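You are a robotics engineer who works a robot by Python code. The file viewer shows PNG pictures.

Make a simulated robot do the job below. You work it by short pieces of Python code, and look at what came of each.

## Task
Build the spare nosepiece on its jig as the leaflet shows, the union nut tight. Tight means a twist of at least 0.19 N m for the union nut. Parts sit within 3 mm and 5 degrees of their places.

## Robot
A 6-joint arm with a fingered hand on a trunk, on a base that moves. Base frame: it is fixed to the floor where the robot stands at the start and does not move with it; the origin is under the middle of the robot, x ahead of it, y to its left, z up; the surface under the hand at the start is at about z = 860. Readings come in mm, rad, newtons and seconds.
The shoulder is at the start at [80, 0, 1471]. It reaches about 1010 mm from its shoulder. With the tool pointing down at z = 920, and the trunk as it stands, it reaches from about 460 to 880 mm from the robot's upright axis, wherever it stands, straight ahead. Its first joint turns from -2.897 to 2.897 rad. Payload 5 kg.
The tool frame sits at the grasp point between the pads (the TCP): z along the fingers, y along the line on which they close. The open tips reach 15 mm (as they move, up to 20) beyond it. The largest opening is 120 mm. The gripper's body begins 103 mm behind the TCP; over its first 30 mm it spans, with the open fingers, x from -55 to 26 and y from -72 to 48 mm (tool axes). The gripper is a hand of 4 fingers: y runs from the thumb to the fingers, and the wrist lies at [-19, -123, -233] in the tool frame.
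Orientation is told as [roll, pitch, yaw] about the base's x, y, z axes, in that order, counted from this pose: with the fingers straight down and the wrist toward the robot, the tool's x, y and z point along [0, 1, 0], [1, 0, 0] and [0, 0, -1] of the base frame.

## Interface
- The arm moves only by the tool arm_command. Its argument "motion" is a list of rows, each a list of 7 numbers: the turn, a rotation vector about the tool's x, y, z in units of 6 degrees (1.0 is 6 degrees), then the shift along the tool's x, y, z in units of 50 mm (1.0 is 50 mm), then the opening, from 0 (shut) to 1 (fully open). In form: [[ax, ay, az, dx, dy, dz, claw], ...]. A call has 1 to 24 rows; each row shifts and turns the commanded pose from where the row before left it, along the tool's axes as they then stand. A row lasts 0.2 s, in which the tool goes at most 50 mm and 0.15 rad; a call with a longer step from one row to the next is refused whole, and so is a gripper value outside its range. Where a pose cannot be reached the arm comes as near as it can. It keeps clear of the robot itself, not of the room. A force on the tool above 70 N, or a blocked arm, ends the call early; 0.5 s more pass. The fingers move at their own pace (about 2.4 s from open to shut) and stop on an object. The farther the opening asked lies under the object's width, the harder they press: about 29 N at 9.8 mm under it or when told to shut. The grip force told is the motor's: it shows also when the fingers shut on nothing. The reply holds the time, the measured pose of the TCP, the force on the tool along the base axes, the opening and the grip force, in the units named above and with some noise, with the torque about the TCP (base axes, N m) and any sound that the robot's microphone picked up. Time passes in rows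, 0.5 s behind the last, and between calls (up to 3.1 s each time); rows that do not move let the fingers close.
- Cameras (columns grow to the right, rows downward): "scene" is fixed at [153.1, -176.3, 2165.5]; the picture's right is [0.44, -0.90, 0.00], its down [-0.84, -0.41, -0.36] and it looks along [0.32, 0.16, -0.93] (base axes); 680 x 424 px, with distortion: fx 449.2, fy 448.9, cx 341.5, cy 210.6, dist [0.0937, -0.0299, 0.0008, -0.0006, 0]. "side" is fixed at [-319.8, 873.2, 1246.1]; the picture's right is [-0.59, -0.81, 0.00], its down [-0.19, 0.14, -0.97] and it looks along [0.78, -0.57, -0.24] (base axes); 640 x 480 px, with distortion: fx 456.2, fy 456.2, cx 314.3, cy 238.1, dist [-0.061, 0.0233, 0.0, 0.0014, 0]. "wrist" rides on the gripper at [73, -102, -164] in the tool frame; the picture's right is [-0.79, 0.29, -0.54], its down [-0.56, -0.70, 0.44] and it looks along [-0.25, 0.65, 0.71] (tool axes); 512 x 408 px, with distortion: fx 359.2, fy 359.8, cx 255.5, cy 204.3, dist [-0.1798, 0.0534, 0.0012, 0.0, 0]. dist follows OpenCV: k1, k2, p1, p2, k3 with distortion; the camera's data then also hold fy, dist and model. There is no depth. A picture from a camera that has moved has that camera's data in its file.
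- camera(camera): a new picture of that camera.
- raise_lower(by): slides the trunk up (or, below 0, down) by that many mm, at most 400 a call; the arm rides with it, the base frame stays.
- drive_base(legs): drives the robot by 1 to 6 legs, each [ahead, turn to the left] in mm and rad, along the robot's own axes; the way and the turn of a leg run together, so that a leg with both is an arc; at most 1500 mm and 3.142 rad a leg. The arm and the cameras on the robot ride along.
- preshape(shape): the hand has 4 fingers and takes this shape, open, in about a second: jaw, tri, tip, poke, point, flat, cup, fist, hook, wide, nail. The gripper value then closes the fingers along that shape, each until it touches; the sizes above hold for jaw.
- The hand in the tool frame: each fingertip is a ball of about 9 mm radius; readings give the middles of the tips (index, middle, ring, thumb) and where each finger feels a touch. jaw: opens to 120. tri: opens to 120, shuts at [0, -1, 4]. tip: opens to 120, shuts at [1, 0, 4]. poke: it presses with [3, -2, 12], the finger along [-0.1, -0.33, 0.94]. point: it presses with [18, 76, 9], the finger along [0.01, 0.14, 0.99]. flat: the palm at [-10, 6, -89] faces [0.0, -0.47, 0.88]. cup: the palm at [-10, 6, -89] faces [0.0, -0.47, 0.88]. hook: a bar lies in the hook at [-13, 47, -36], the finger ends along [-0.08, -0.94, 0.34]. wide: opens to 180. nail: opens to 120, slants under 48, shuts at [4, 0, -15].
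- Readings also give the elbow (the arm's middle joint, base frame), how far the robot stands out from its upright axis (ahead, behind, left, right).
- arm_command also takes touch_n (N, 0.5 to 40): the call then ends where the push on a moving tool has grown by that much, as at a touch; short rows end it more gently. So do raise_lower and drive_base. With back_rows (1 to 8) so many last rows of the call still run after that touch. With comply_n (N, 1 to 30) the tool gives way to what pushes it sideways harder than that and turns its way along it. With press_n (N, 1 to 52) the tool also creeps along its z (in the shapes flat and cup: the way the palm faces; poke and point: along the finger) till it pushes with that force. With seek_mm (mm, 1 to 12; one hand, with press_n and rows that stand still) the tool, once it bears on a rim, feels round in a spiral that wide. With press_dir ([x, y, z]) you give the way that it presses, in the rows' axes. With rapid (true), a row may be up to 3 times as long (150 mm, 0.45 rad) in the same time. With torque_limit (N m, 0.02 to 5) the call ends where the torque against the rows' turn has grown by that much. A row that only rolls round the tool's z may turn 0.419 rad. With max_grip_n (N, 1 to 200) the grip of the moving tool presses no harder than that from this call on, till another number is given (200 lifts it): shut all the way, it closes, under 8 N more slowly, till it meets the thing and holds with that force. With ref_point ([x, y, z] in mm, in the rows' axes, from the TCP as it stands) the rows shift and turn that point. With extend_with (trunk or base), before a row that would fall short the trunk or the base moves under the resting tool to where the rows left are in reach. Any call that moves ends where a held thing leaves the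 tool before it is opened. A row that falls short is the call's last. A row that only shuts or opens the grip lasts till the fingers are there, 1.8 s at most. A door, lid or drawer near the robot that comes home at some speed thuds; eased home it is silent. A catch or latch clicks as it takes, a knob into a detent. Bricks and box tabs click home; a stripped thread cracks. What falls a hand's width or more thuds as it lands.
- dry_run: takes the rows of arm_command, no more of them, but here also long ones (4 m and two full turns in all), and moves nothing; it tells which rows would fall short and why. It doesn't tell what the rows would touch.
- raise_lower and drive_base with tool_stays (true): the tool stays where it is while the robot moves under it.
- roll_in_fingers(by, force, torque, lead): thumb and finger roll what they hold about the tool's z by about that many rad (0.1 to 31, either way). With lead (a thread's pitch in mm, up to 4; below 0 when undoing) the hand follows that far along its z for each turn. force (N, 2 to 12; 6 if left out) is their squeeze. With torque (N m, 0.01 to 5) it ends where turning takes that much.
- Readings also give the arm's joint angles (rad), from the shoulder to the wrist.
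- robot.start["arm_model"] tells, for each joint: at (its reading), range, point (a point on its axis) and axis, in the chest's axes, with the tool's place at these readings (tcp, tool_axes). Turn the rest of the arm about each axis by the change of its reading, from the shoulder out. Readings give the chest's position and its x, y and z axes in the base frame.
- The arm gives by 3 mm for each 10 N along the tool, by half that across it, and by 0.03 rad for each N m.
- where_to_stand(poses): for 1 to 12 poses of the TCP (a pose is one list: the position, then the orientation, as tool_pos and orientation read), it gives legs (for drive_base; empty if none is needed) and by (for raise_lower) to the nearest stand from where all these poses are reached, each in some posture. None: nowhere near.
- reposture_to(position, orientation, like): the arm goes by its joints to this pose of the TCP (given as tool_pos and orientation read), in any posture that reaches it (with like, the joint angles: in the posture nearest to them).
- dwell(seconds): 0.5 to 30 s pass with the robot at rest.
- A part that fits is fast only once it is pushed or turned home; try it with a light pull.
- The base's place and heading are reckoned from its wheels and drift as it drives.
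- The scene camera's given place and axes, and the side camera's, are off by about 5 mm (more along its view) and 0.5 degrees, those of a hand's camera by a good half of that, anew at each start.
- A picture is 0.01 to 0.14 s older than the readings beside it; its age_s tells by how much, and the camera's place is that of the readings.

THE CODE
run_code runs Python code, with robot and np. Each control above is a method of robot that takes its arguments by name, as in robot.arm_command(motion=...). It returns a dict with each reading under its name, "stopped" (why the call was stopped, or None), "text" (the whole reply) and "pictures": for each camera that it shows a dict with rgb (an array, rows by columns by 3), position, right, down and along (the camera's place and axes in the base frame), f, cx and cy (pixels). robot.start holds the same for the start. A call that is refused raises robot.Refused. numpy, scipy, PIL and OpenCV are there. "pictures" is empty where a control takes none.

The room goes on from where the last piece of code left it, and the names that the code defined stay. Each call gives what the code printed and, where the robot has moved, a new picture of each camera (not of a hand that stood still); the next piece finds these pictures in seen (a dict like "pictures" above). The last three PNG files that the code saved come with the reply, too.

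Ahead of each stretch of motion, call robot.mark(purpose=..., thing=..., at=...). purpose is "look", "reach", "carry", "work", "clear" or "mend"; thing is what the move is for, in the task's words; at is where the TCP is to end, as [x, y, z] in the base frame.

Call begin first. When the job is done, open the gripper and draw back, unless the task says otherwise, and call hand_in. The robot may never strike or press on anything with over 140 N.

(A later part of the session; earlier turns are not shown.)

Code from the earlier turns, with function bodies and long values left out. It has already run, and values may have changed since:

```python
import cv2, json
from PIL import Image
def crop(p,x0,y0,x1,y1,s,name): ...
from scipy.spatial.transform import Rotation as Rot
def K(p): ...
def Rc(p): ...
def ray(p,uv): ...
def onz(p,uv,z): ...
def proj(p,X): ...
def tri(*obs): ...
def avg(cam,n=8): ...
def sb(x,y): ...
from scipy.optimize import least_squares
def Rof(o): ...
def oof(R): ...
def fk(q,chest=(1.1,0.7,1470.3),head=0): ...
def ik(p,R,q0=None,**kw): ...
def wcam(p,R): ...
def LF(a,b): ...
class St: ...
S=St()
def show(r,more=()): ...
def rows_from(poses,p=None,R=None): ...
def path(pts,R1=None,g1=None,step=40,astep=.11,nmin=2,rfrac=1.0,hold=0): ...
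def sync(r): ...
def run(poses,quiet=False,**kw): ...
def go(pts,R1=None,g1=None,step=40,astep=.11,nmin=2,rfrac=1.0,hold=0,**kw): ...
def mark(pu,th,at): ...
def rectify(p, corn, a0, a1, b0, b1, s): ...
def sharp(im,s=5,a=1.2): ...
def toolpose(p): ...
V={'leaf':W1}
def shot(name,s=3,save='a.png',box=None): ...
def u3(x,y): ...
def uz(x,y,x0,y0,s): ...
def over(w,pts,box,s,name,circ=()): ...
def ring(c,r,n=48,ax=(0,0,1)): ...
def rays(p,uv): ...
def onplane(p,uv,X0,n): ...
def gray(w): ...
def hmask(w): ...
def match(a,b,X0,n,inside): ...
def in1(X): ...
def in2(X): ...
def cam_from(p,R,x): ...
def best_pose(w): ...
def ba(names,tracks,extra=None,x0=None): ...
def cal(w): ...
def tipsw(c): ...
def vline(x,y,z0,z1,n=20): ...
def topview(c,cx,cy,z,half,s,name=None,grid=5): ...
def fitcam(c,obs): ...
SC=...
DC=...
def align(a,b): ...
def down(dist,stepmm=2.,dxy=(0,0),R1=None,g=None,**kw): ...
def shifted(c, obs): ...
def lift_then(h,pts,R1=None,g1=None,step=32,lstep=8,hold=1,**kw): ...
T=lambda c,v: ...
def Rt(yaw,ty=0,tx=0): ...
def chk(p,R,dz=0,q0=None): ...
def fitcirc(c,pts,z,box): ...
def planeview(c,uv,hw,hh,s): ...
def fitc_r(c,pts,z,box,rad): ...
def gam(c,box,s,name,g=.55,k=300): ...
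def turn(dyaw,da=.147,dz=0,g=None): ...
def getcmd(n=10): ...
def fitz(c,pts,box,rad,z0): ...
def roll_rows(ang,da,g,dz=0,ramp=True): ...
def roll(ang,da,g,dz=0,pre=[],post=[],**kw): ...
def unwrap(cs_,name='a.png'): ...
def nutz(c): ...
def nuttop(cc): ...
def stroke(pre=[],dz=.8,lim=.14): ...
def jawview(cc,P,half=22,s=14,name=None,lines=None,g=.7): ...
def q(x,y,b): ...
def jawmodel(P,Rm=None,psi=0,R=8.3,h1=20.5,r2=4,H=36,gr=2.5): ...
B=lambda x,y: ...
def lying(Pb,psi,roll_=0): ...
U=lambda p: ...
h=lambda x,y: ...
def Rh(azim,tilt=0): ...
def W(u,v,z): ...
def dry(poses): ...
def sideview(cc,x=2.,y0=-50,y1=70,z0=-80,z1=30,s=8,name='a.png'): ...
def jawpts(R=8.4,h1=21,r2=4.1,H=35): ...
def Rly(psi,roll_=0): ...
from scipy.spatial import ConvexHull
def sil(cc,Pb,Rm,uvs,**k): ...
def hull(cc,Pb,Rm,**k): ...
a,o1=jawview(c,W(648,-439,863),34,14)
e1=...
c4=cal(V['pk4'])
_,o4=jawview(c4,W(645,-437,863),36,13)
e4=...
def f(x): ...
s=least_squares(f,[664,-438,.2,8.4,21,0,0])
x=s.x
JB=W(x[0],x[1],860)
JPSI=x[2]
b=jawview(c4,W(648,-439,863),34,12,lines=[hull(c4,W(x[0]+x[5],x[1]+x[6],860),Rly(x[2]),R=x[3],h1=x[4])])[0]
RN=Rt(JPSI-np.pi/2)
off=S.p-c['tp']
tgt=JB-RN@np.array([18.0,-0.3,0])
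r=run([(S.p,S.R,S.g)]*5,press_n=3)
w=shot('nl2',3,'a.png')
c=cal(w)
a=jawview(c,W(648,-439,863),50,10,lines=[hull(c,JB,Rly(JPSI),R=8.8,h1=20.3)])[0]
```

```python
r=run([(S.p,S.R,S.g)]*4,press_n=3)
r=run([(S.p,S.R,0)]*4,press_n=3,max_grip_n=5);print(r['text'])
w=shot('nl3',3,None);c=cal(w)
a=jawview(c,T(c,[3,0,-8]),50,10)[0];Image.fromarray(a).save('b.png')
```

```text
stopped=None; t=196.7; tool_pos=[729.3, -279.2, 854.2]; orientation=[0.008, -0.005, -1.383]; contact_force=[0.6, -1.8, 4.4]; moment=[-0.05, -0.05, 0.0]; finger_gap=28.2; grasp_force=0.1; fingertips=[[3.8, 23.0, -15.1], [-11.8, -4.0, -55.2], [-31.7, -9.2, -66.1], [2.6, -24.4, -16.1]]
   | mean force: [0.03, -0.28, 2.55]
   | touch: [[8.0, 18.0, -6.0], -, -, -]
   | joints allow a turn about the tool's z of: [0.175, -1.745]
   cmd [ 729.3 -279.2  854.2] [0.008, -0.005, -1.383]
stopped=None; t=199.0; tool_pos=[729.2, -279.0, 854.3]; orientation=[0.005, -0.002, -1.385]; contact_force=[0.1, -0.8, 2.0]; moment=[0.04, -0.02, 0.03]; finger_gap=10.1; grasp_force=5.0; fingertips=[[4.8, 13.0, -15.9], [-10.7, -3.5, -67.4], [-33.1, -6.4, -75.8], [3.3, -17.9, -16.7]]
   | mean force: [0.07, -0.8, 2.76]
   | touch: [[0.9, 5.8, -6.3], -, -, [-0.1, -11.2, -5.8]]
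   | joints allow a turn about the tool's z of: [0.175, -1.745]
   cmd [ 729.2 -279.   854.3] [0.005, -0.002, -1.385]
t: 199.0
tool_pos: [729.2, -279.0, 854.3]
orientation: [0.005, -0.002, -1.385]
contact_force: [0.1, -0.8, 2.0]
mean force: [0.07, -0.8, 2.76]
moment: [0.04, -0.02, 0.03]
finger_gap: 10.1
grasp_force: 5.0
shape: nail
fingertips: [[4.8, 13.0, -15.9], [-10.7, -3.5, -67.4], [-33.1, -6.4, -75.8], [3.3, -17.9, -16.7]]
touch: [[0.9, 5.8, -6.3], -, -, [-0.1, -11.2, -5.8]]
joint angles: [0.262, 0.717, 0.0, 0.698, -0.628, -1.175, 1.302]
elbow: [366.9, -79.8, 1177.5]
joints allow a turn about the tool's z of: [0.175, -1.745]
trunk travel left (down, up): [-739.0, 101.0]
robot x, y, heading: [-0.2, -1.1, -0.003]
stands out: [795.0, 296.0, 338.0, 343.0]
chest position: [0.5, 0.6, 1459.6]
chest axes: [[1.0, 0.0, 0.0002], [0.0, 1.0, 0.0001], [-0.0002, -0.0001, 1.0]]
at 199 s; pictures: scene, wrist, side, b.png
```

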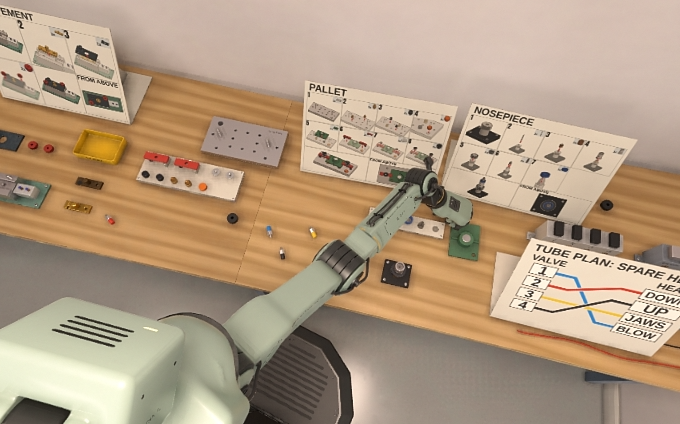

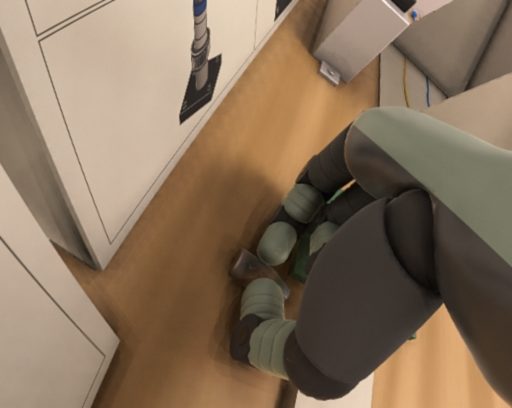

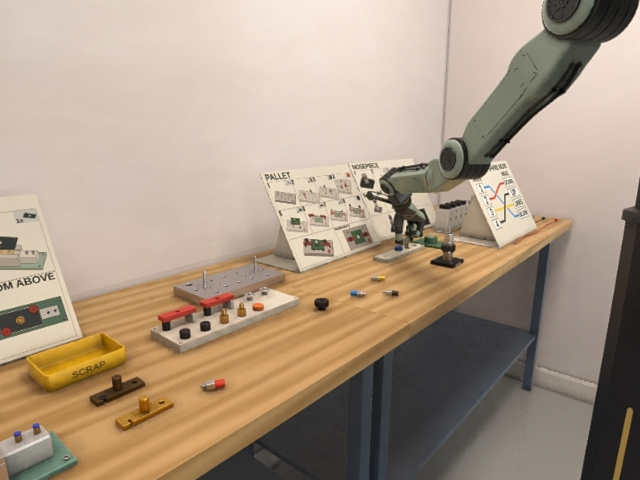

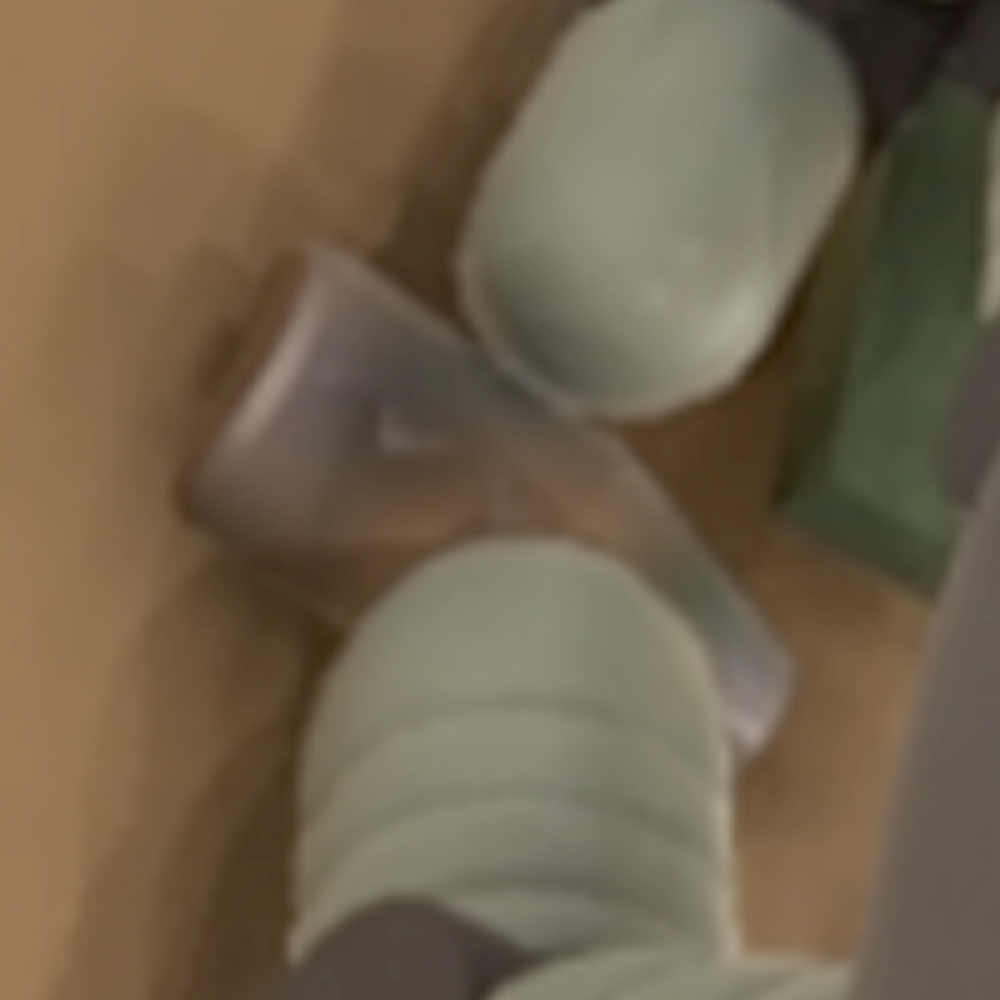

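```python
mark('carry','fallen jaw',S.p+[0,0,10])
p0=S.p.copy()
r=run([(p0+[0,0,z_],S.R,0) for z_ in(2.5,6,10)]);print(r['text'])
w=shot('nl4',3,None);c=cal(w)
a=jawview(c,T(c,[3,0,-8]),50,10)[0];Image.fromarray(a).save('b.png')
```

```text
stopped=stopped in row 3: the held thing left the tool; the commanded pose is now the measured one; t=200.3; tool_pos=[729.6, -280.9, 863.2]; orientation=[0.004, -0.002, -1.385]; contact_force=[-0.1, -0.2, -0.6]; moment=[0.0, 0.01, 0.0]; finger_gap=0.0; grasp_force=1.0; fingertips=[[5.9, 5.8, -14.3], [-11.4, -4.4, -55.7], [-33.0, -7.2, -65.9], [1.9, -10.1, -16.0]]
   | joints allow a turn about the tool's z of: [0.175, -1.745]
   | stopped in row 3: the held thing left the tool; the commanded pose is now the measured one
   cmd [ 729.6 -280.9  863.2] [0.004, -0.002, -1.385]
t: 200.3
tool_pos: [729.6, -280.9, 863.2]
orientation: [0.004, -0.002, -1.385]
contact_force: [-0.1, -0.2, -0.6]
moment: [0.0, 0.01, 0.0]
finger_gap: 0.0
grasp_force: 1.0
shape: nail
fingertips: [[5.9, 5.8, -14.3], [-11.4, -4.4, -55.7], [-33.0, -7.2, -65.9], [1.9, -10.1, -16.0]]
joint angles: [0.262, 0.709, 0.0, 0.738, -0.62, -1.201, 1.279]
elbow: [362.7, -75.9, 1177.7]
joints allow a turn about the tool's z of: [0.175, -1.745]
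trunk travel left (down, up): [-739.0, 101.0]
robot x, y, heading: [-0.2, -1.1, -0.003]
stands out: [795.0, 296.0, 338.0, 339.0]
chest position: [0.9, 0.6, 1459.6]
chest axes: [[1.0, 0.0, -0.0001], [0.0, 1.0, 0.0001], [0.0001, -0.0001, 1.0]]
stopped in row 3: the held thing left the tool; the commanded pose is now the measured one
at 200 s; pictures: scene, wrist, side, b.png
```

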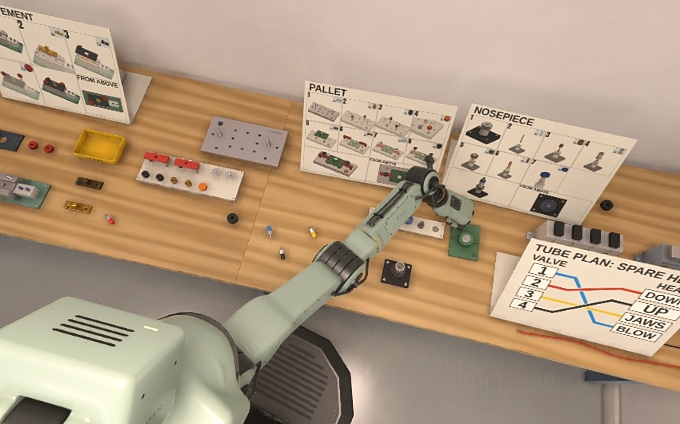

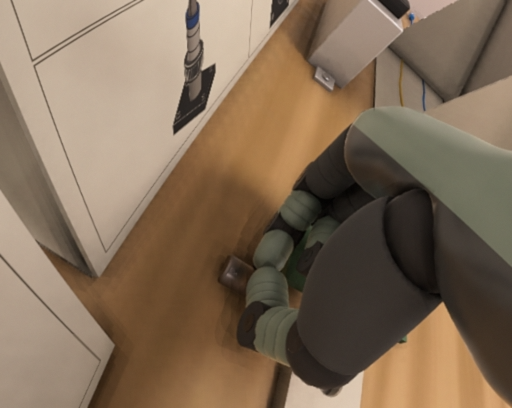

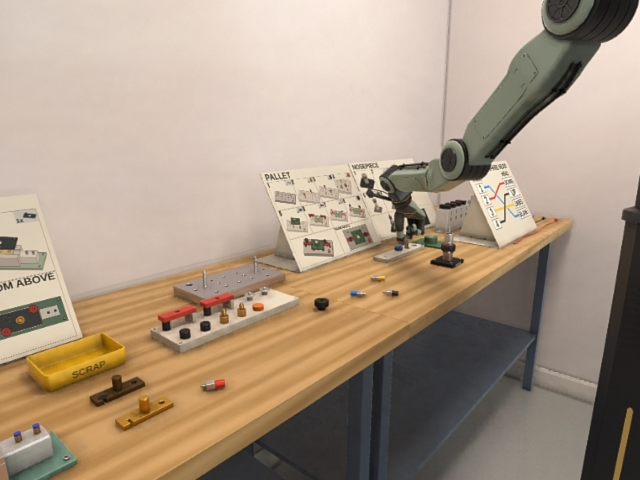

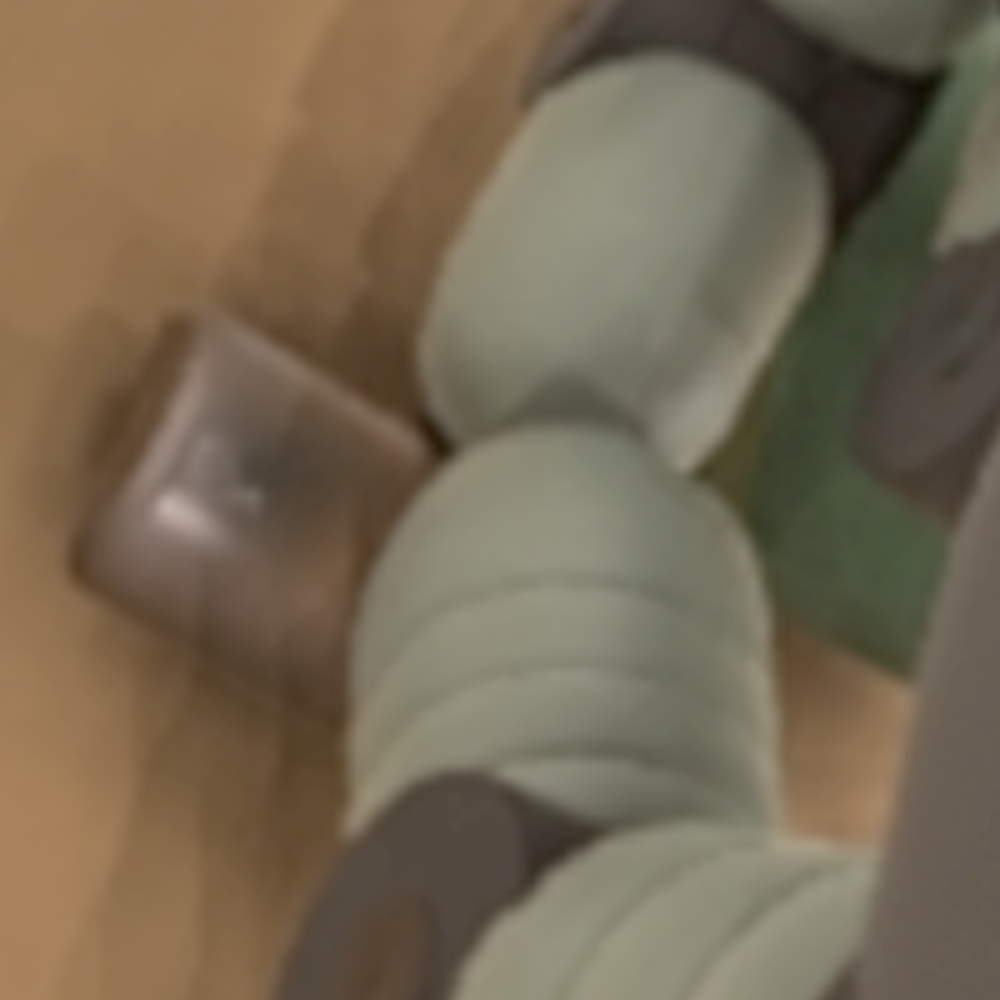

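```python
def fitly(name,pts,Pv,half,s,x0=(664,-438,.18)):
    cc=cal(V[name]);_,o=jawview(cc,Pv(cc),half,s);e=np.array([uz(x,y,*o) for x,y in pts])
    s_=least_squares(lambda x:sil(cc,W(x[0],x[1],860),Rly(x[2]),e,R=8.7,h1=20.3),x0);x=s_.x
    print(name,x[:2],np.degrees(x[2]).round(1),s_.fun.round(1),'in tool',cc['tR'].T@(W(x[0],x[1],860)-cc['tp']),U(cc['tp']))
    return jawview(cc,Pv(cc),half,7,lines=[hull(cc,W(x[0],x[1],860),Rly(x[2]),R=8.7,h1=20.3)])[0],x
i2,x2=fitly('nl2',[(198,490),(300,570),(420,645),(335,218),(480,312),(630,410),(720,520),(808,625),(790,715),(250,350)],lambda cc:W(648,-439,863),50,10)
i3,x3=fitly('nl3',[(178,500),(260,570),(340,625),(318,240),(440,320),(615,435),(700,540),(792,665),(770,740),(235,365)],lambda cc:T(cc,[3,0,-8]),50,10)
i4,x4=fitly('nl4',[(72,570),(200,655),(330,720),(210,312),(320,378),(420,440),(125,440)],lambda cc:T(cc,[3,0,-8]),50,10)
Image.fromarray(np.hstack([i2,i4])).save('b.png')
for k in('nl2','nl3','nl4'):
    cc=cal(V[k])
```

```text
nl2 [ 663.19 -440.33] 10.8 [0.8 1.2 1.2 1.1 0.7 0.6 0.4 1.1 1.9 1.1] in tool [18.44  1.35 -5.16] (644.8, -438.2, 854.8)
nl3 [ 663.69 -438.37] 9.6 [0.9 0.6 0.9 0.6 0.3 0.5 0.5 1.  1.5 1. ] in tool [18.65 -0.47 -4.77] (645.1, -438.1, 855.2)
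nl4 [ 667.62 -435.86] 12.8 [ 0.2  0.3 -0.4  0.1 -0.  -0.2 -0.2] in tool [21.07 -3.43  2.36] (646.4, -438.4, 862.3)
at 200 s; pictures: b.png
```

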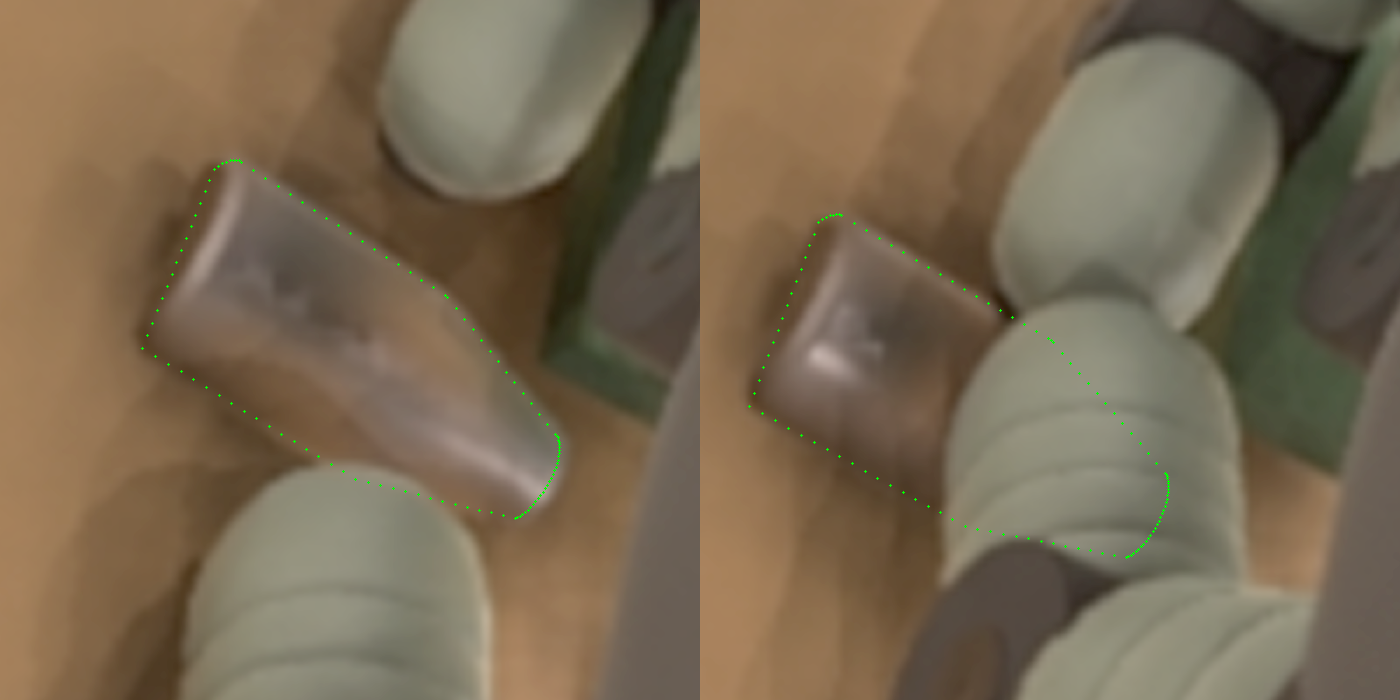

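```python
def cr(k,box,s): 
    x0,y0,x1,y1=box;im=cv2.resize(np.ascontiguousarray(V[k]['rgb'][y0:y1,x0:x1]),None,fx=s,fy=s,interpolation=cv2.INTER_CUBIC)
    im=np.clip((im/255.)**.7*280,0,255).astype(np.uint8)
    for x in range(0,im.shape[1],5*s):
        for y in range(0,im.shape[0],5*s): cv2.circle(im,(x,y),1,(0,255,0),-1)
    cv2.putText(im,k+' %.1f'%V[k]['r']['t'],(5,20),0,.6,(255,255,0),1);return im
Image.fromarray(np.vstack([np.hstack([cr(k,(215,250,295,310),6) for k in('pin3','jig1','jig2')]),np.hstack([cr(k,(215,250,295,310),6) for k in('jig3','jig4','jig5')])])).save('a.png')
Image.fromarray(np.hstack([cr(k,(205,235,305,325),5) for k in('sl3','sl4','sl5')])).save('b.png')
```

```text
at 200 s; pictures: a.png, b.png
```

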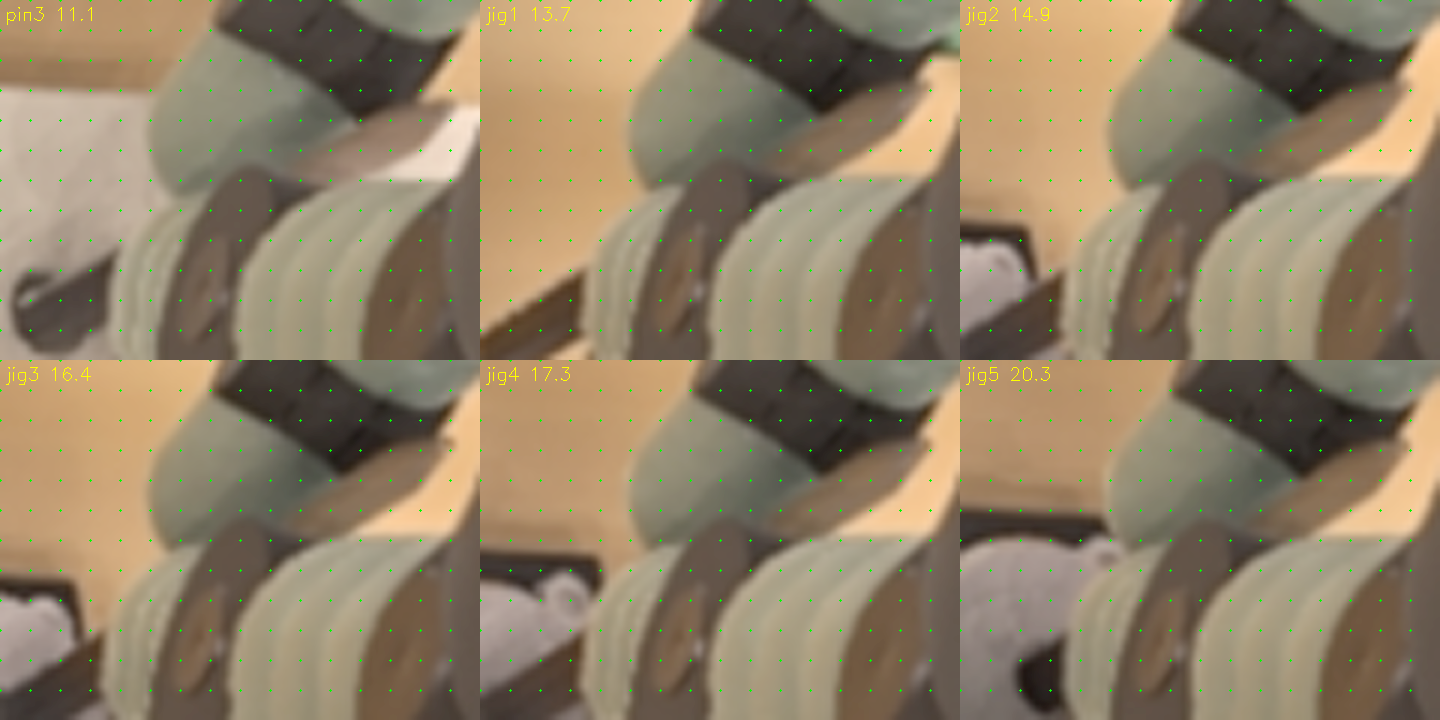

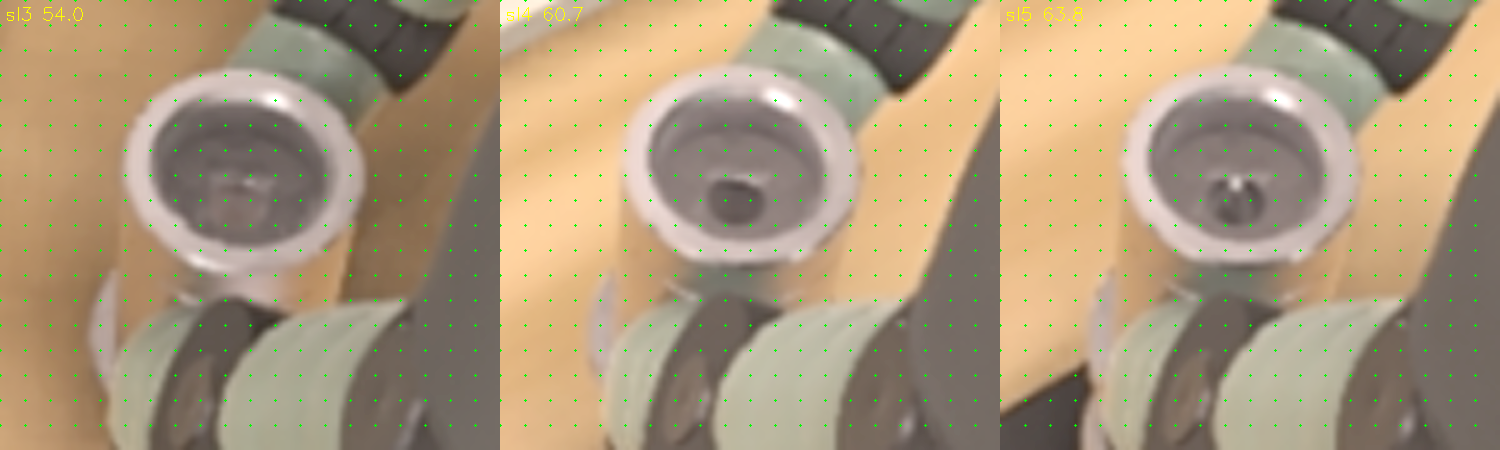

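```python
mark('mend','fallen jaw',S.p+S.R@np.array([3.5,-2.5,8]))
RN=Rt(np.radians(12)-np.pi/2)
p0=S.p.copy();t1=p0+S.R@np.array([3.5,-2.5,0]);g_=30/120
r=run([(p0+[0,0,1.5],S.R,g_),((p0+t1)/2+[0,0,1.5],RN,g_),(t1+[0,0,0],RN,g_),(t1-[0,0,2],RN,g_),(t1-[0,0,4],RN,g_)])
w=shot('nl5',3,None);c=cal(w)
a=jawview(c,T(c,[3,0,-8]),50,10)[0];Image.fromarray(a).save('b.png')
```

```text
stopped=None; t=201.7; tool_pos=[731.1, -276.5, 858.2]; orientation=[0.003, -0.002, -1.358]; contact_force=[-0.4, 0.2, -0.2]; moment=[-0.03, 0.0, 0.01]; finger_gap=29.5; grasp_force=0.0; fingertips=[[2.7, 24.0, -13.7], [-10.4, -4.4, -56.1], [-33.0, -7.2, -65.9], [3.6, -25.0, -16.6]]
   | joints allow a turn about the tool's z of: [0.175, -1.745]
   cmd [ 732.58 -277.8   859.21] [0.0, 0.0, -1.361]
at 202 s; pictures: scene, wrist, side, b.png
```

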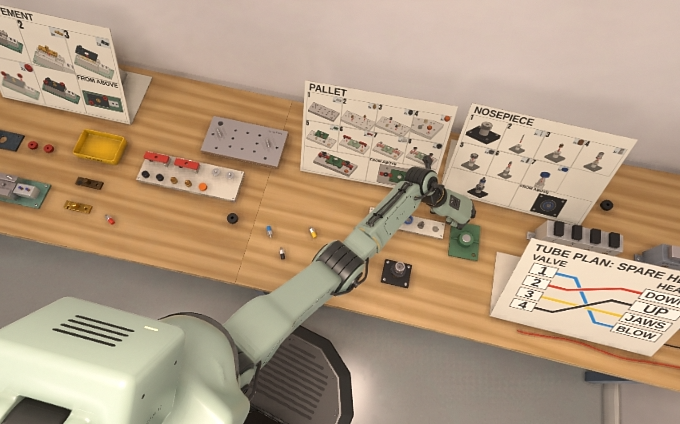

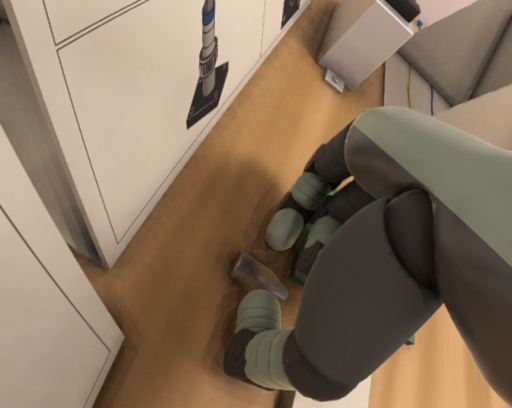

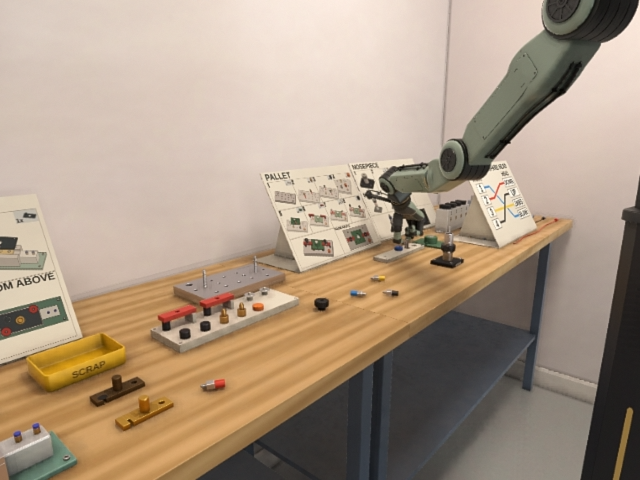

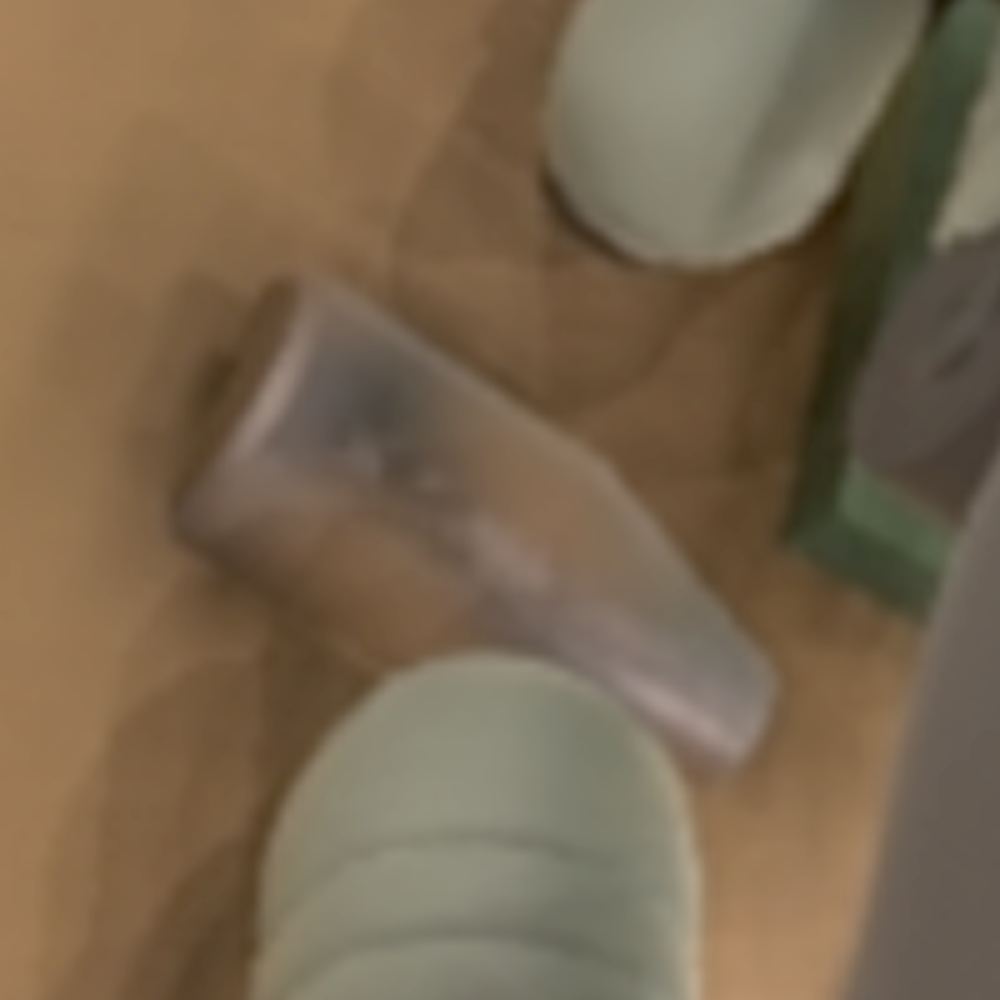

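```python
def epts(name,pts,Pv,half,s):
    cc=cal(V[name]);_,o=jawview(cc,Pv(cc),half,s);return cc,np.array([uz(x,y,*o) for x,y in pts])
c5,e5=epts('nl5',[(172,522),(270,598),(380,670),(310,272),(450,365),(598,455),(690,575),(778,682),(755,750),(720,778),(225,390)],lambda cc:T(cc,[3,0,-8]),50,10)
c2,e2=epts('nl2',[(198,490),(300,570),(420,645),(335,218),(480,312),(630,410),(720,520),(808,625),(790,715),(250,350)],lambda cc:W(648,-439,863),50,10)
c1=cal(V['nl1'])
def f(x):
    k=dict(R=x[0],h1=x[1],r2=x[2],H=x[3])
    return np.r_[sil(c5,W(x[4],x[5],860),Rly(x[6]),e5,**k),sil(c2,W(x[7],x[8],860),Rly(x[9]),e2,**k),sil(c1,W(x[10],x[11],860),Rly(x[9]),e1,**k),sil(c4,W(x[12],x[13],860),Rly(x[9]),e4,**k)]
s=least_squares(f,[9,21,4.2,36,666,-437,.2,664,-439,.18,664,-439,665,-440]);x=s.x;print(x,np.degrees(x[[6,9]]),s.fun.round(1))
JD=dict(R=x[0],h1=x[1],r2=x[2],H=x[3])
print('in tool',c5['tR'].T@(W(x[4],x[5],860)-c5['tp']),np.degrees(oof(c5['tR'])[2]+np.pi/2),c5['tp'])
print('nl2 in tool',c2['tR'].T@(W(x[7],x[8],860)-c2['tp']))
a=jawview(c5,T(c5,[3,0,-8]),50,10,lines=[hull(c5,W(x[4],x[5],860),Rly(x[6]),**JD)])[0];Image.fromarray(a).save('b.png')
```

```text
[   8.92   19.91    3.83   36.64  668.13 -435.85    0.22  663.64 -440.29    0.19  664.12 -438.3   665.15 -440.15] [12.83 10.97] [-0.2 -0.6 -0.1 -0.1 -0.5  0.  -0.5 -0.2 -0.1 -0.3 -0.3  0.   0.7  0.9  0.4  0.3  0.3  0.4  0.6  0.2  0.3  0.2 -0.2 -0.2 -0.3  0.  -0.   0.2 -0.
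 -0.1 -0.4 -0.1 -0.3  0.2 -0.5  0.  -0.1 -0.1  0.2 -0.1 -0.1  0.5 -0.3 -0.3  0.3]
in tool [18.5  -0.95 -2.39] 12.1565157662935 [ 731.65 -277.91  857.55]
nl2 in tool [18.88  1.28 -5.16]
at 202 s; pictures: b.png
```

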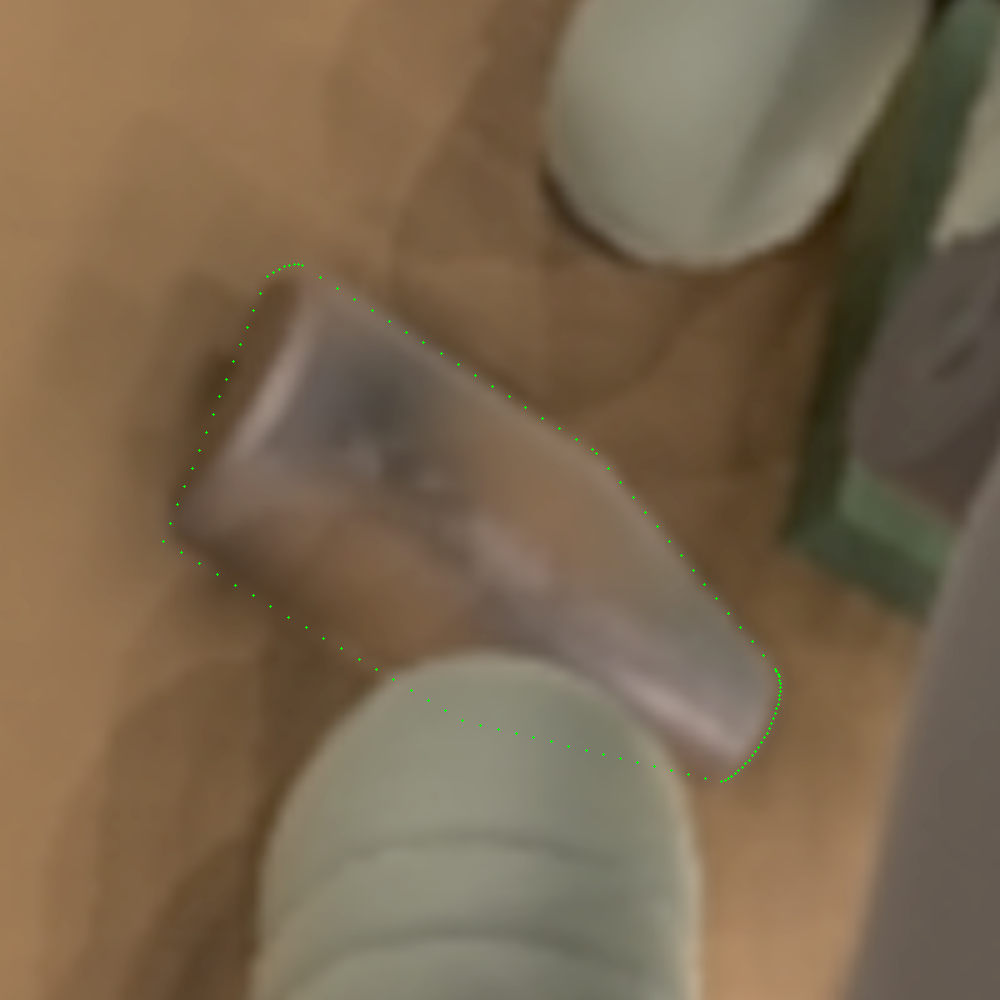

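```python
mark('reach','fallen jaw',[734.3,-277.4,853])
p0=S.p.copy();t1=p0+S.R@np.array([1.8,0,0])
r=run([(t1-[0,0,1.5],RN,S.g),(t1-[0,0,3.5],RN,S.g)]+[(t1-[0,0,3.5],RN,S.g)]*5,press_n=9)
r=run([(S.p,S.R,0)]*4,press_n=9,max_grip_n=10)
w=shot('nl6',3,None);c=cal(w)
a=jawview(c,T(c,[3,0,-8]),50,10)[0];Image.fromarray(a).save('b.png')
```

```text
stopped=None; t=203.4; tool_pos=[732.8, -276.2, 853.4]; orientation=[0.005, -0.006, -1.36]; contact_force=[-1.9, -0.1, 9.6]; moment=[-0.11, -0.11, -0.02]; finger_gap=28.9; grasp_force=0.1; fingertips=[[4.2, 22.8, -15.2], [-10.4, -4.4, -56.1], [-33.0, -7.2, -65.9], [3.0, -24.5, -15.7]]
   | mean force: [-1.86, -0.32, 9.02]
   | touch: [[8.6, 18.8, -5.6], -, -, [1.3, -22.8, -5.9]]
   | joints allow a turn about the tool's z of: [0.175, -1.745]
   cmd [ 732.8 -276.2  853.4] [0.005, -0.006, -1.36]
stopped=None; t=204.7; tool_pos=[733.1, -276.6, 853.2]; orientation=[0.006, -0.006, -1.359]; contact_force=[1.5, -1.8, 7.0]; moment=[0.0, -0.04, 0.0]; finger_gap=12.4; grasp_force=9.9; fingertips=[[4.6, 13.4, -15.0], [-10.4, -4.4, -56.1], [-33.0, -7.2, -65.9], [2.7, -18.2, -15.8]]
   | mean force: [-0.2, -1.83, 9.03]
   | touch: [[6.4, 8.8, -6.6], -, -, [-1.7, -11.7, -5.8]]
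   | joints allow a turn about the tool's z of: [0.175, -1.745]
   cmd [ 733.1 -276.6  853.2] [0.006, -0.006, -1.359]
at 205 s; pictures: scene, wrist, side, b.png
```

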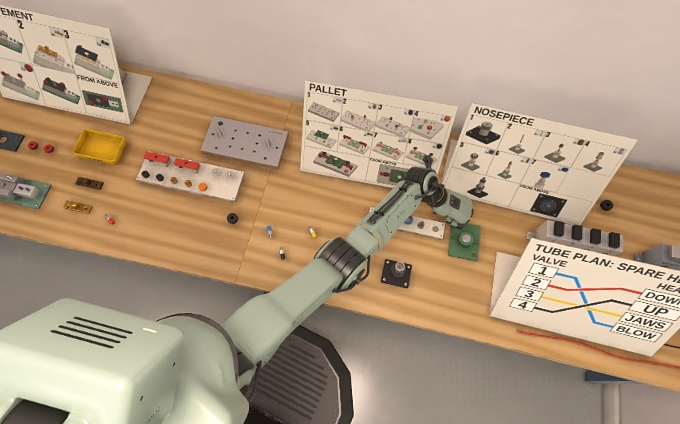

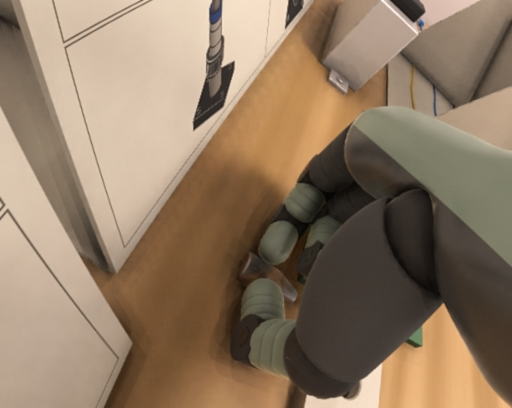

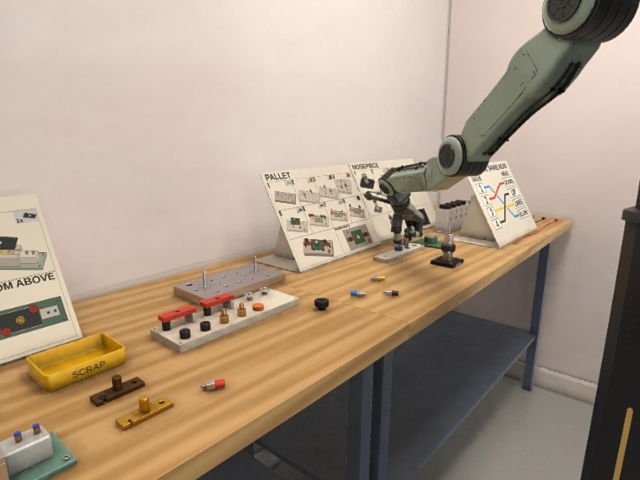

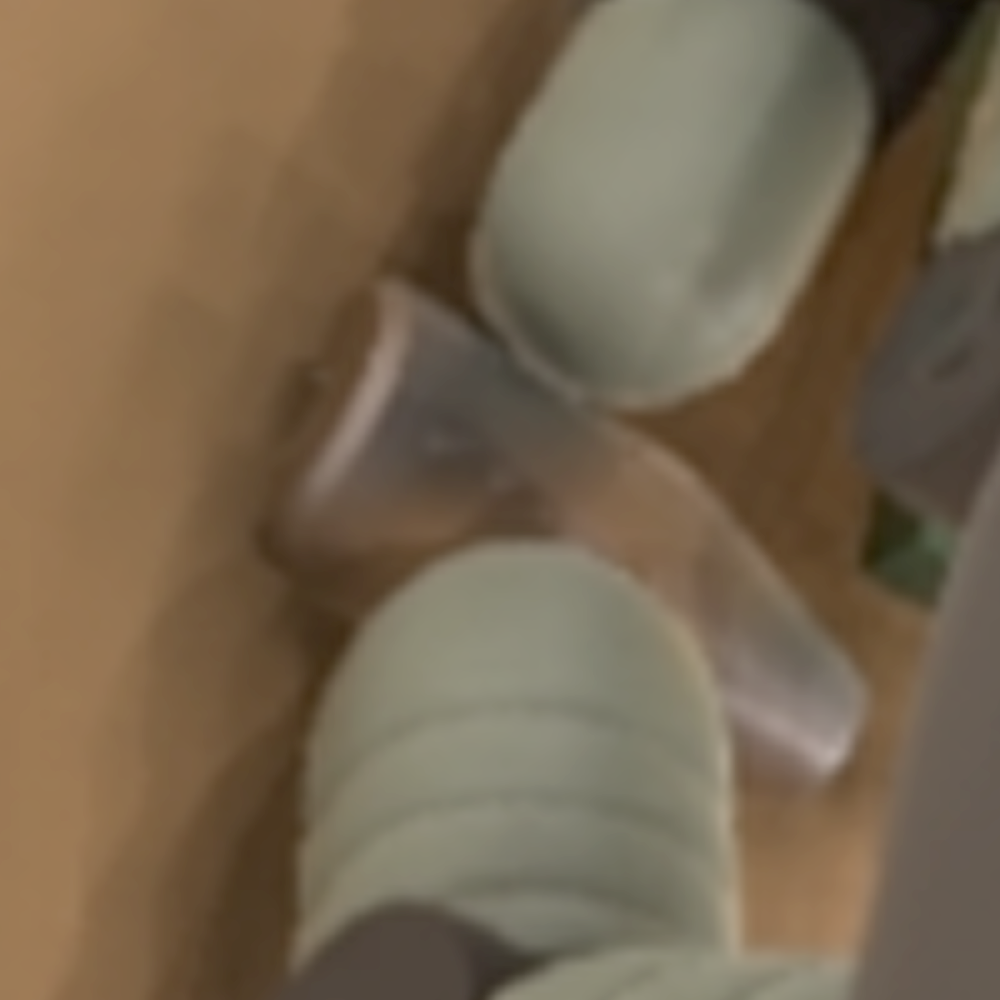

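```python
mark('carry','fallen jaw',S.p+[0,0,10])
p0=S.p.copy()
r=run([(p0+[0,0,z_],S.R,0) for z_ in(1.5,3,5,7,9)],max_grip_n=5)
w=shot('nl7',3,None);c=cal(w)
a=jawview(c,T(c,[3,0,-8]),50,10)[0];Image.fromarray(a).save('b.png')
```

```text
stopped=None; t=206.2; tool_pos=[732.1, -275.3, 857.5]; orientation=[-0.005, -0.001, -1.358]; contact_force=[-0.3, -0.4, 0.0]; moment=[-0.01, 0.02, 0.02]; finger_gap=11.1; grasp_force=5.1; fingertips=[[4.8, 13.3, -15.4], [-11.2, -2.7, -68.0], [-32.4, -4.9, -77.3], [2.7, -18.2, -15.8]]
   | touch: [[-1.1, 6.9, -7.8], -, -, [-2.7, -10.9, -6.6]]
   | joints allow a turn about the tool's z of: [0.175, -1.745]
   cmd [ 733.1 -276.6  862.2] [0.006, -0.006, -1.359]
at 206 s; pictures: scene, wrist, side, b.png
```

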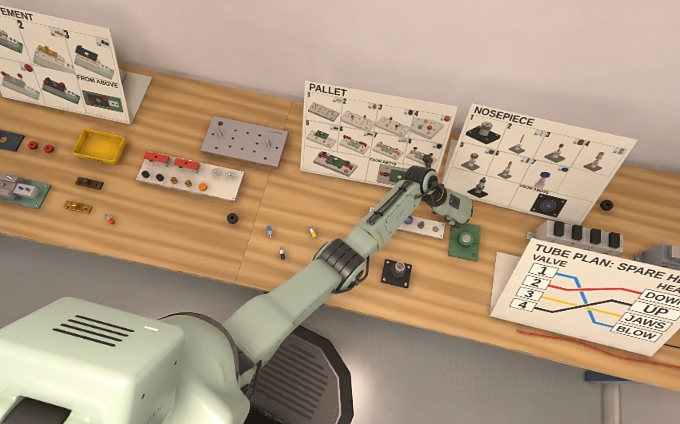

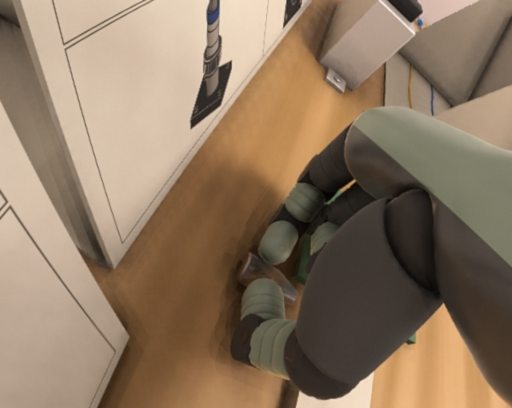

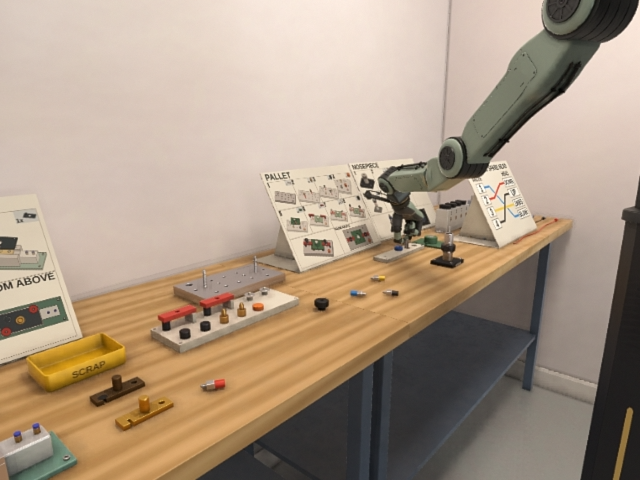

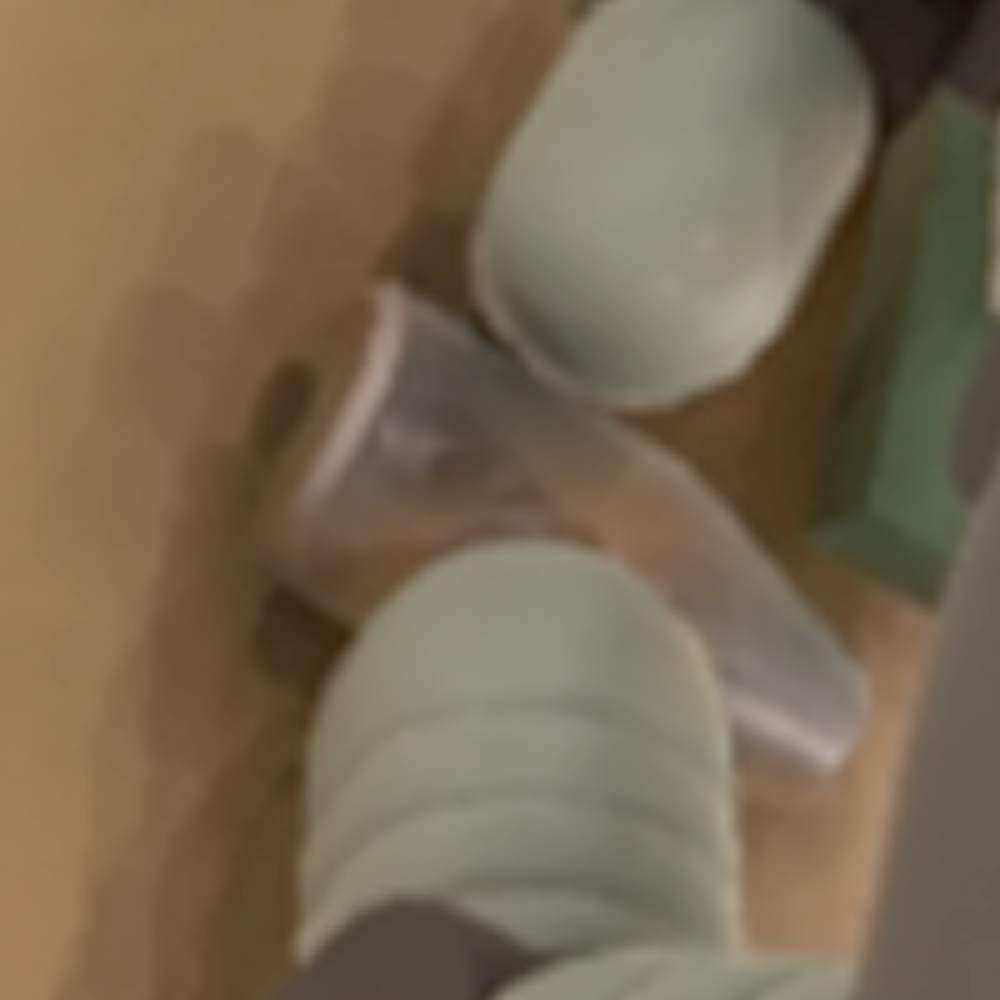

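```python
c7,e7=epts('nl7',[(262,545),(350,625),(385,280),(480,345),(620,420),(690,462),(780,570),(868,685),(850,755),(815,790),(745,770),(310,400)],lambda cc:T(cc,[3,0,-8]),50,10)
Rj0=np.array([[0,0,-1],[0,-1,0],[-1,0,0.]]).T   # jaw x -> tool -z, jaw z -> tool -x
Rj0=np.c_[[0,0,-1],np.cross([-1,0,0],[0,0,-1]),[-1,0,0]].astype(float)
def fitin(cc,e,x0=(14,-2,-6.5,0,0,0),zs=.5):
    def f(x): return np.r_[sil(cc,T(cc,x[:3]),cc['tR']@Rot.from_rotvec(x[3:]).as_matrix()@Rj0,e,**JD)/.4,(x[2]-x0[2])/zs,x[3]/.05,x[4]/.1,x[5]/.1]
    s=least_squares(f,x0);print(s.x[:3],np.degrees(s.x[3:]),(s.fun[:-4]*.4).round(1));return s.x
xj=fitin(c7,e7)
SC['rgb']=avg('scene',12)['rgb'];DC['rgb']=avg('side',12)['rgb']
pts=[np.array([T(c7,[x_,-102,-164]) for x_ in(73,83,93,103)])]
a=jawview(SC,T(c7,[73,-102,-164]),25,14,lines=pts)[0];b=jawview(DC,T(c7,[73,-102,-164]),25,14,lines=pts)[0];Image.fromarray(np.hstack([a,b])).save('c.png')
```

```text
[15.02 -1.81 -6.57] [-0.84 -0.01 -2.81] [-0.   0.2  0.2 -0.5  0.2  0.4  0.2 -0.3  0.   0.4 -0.3  0. ]
at 206 s; pictures: c.png
```

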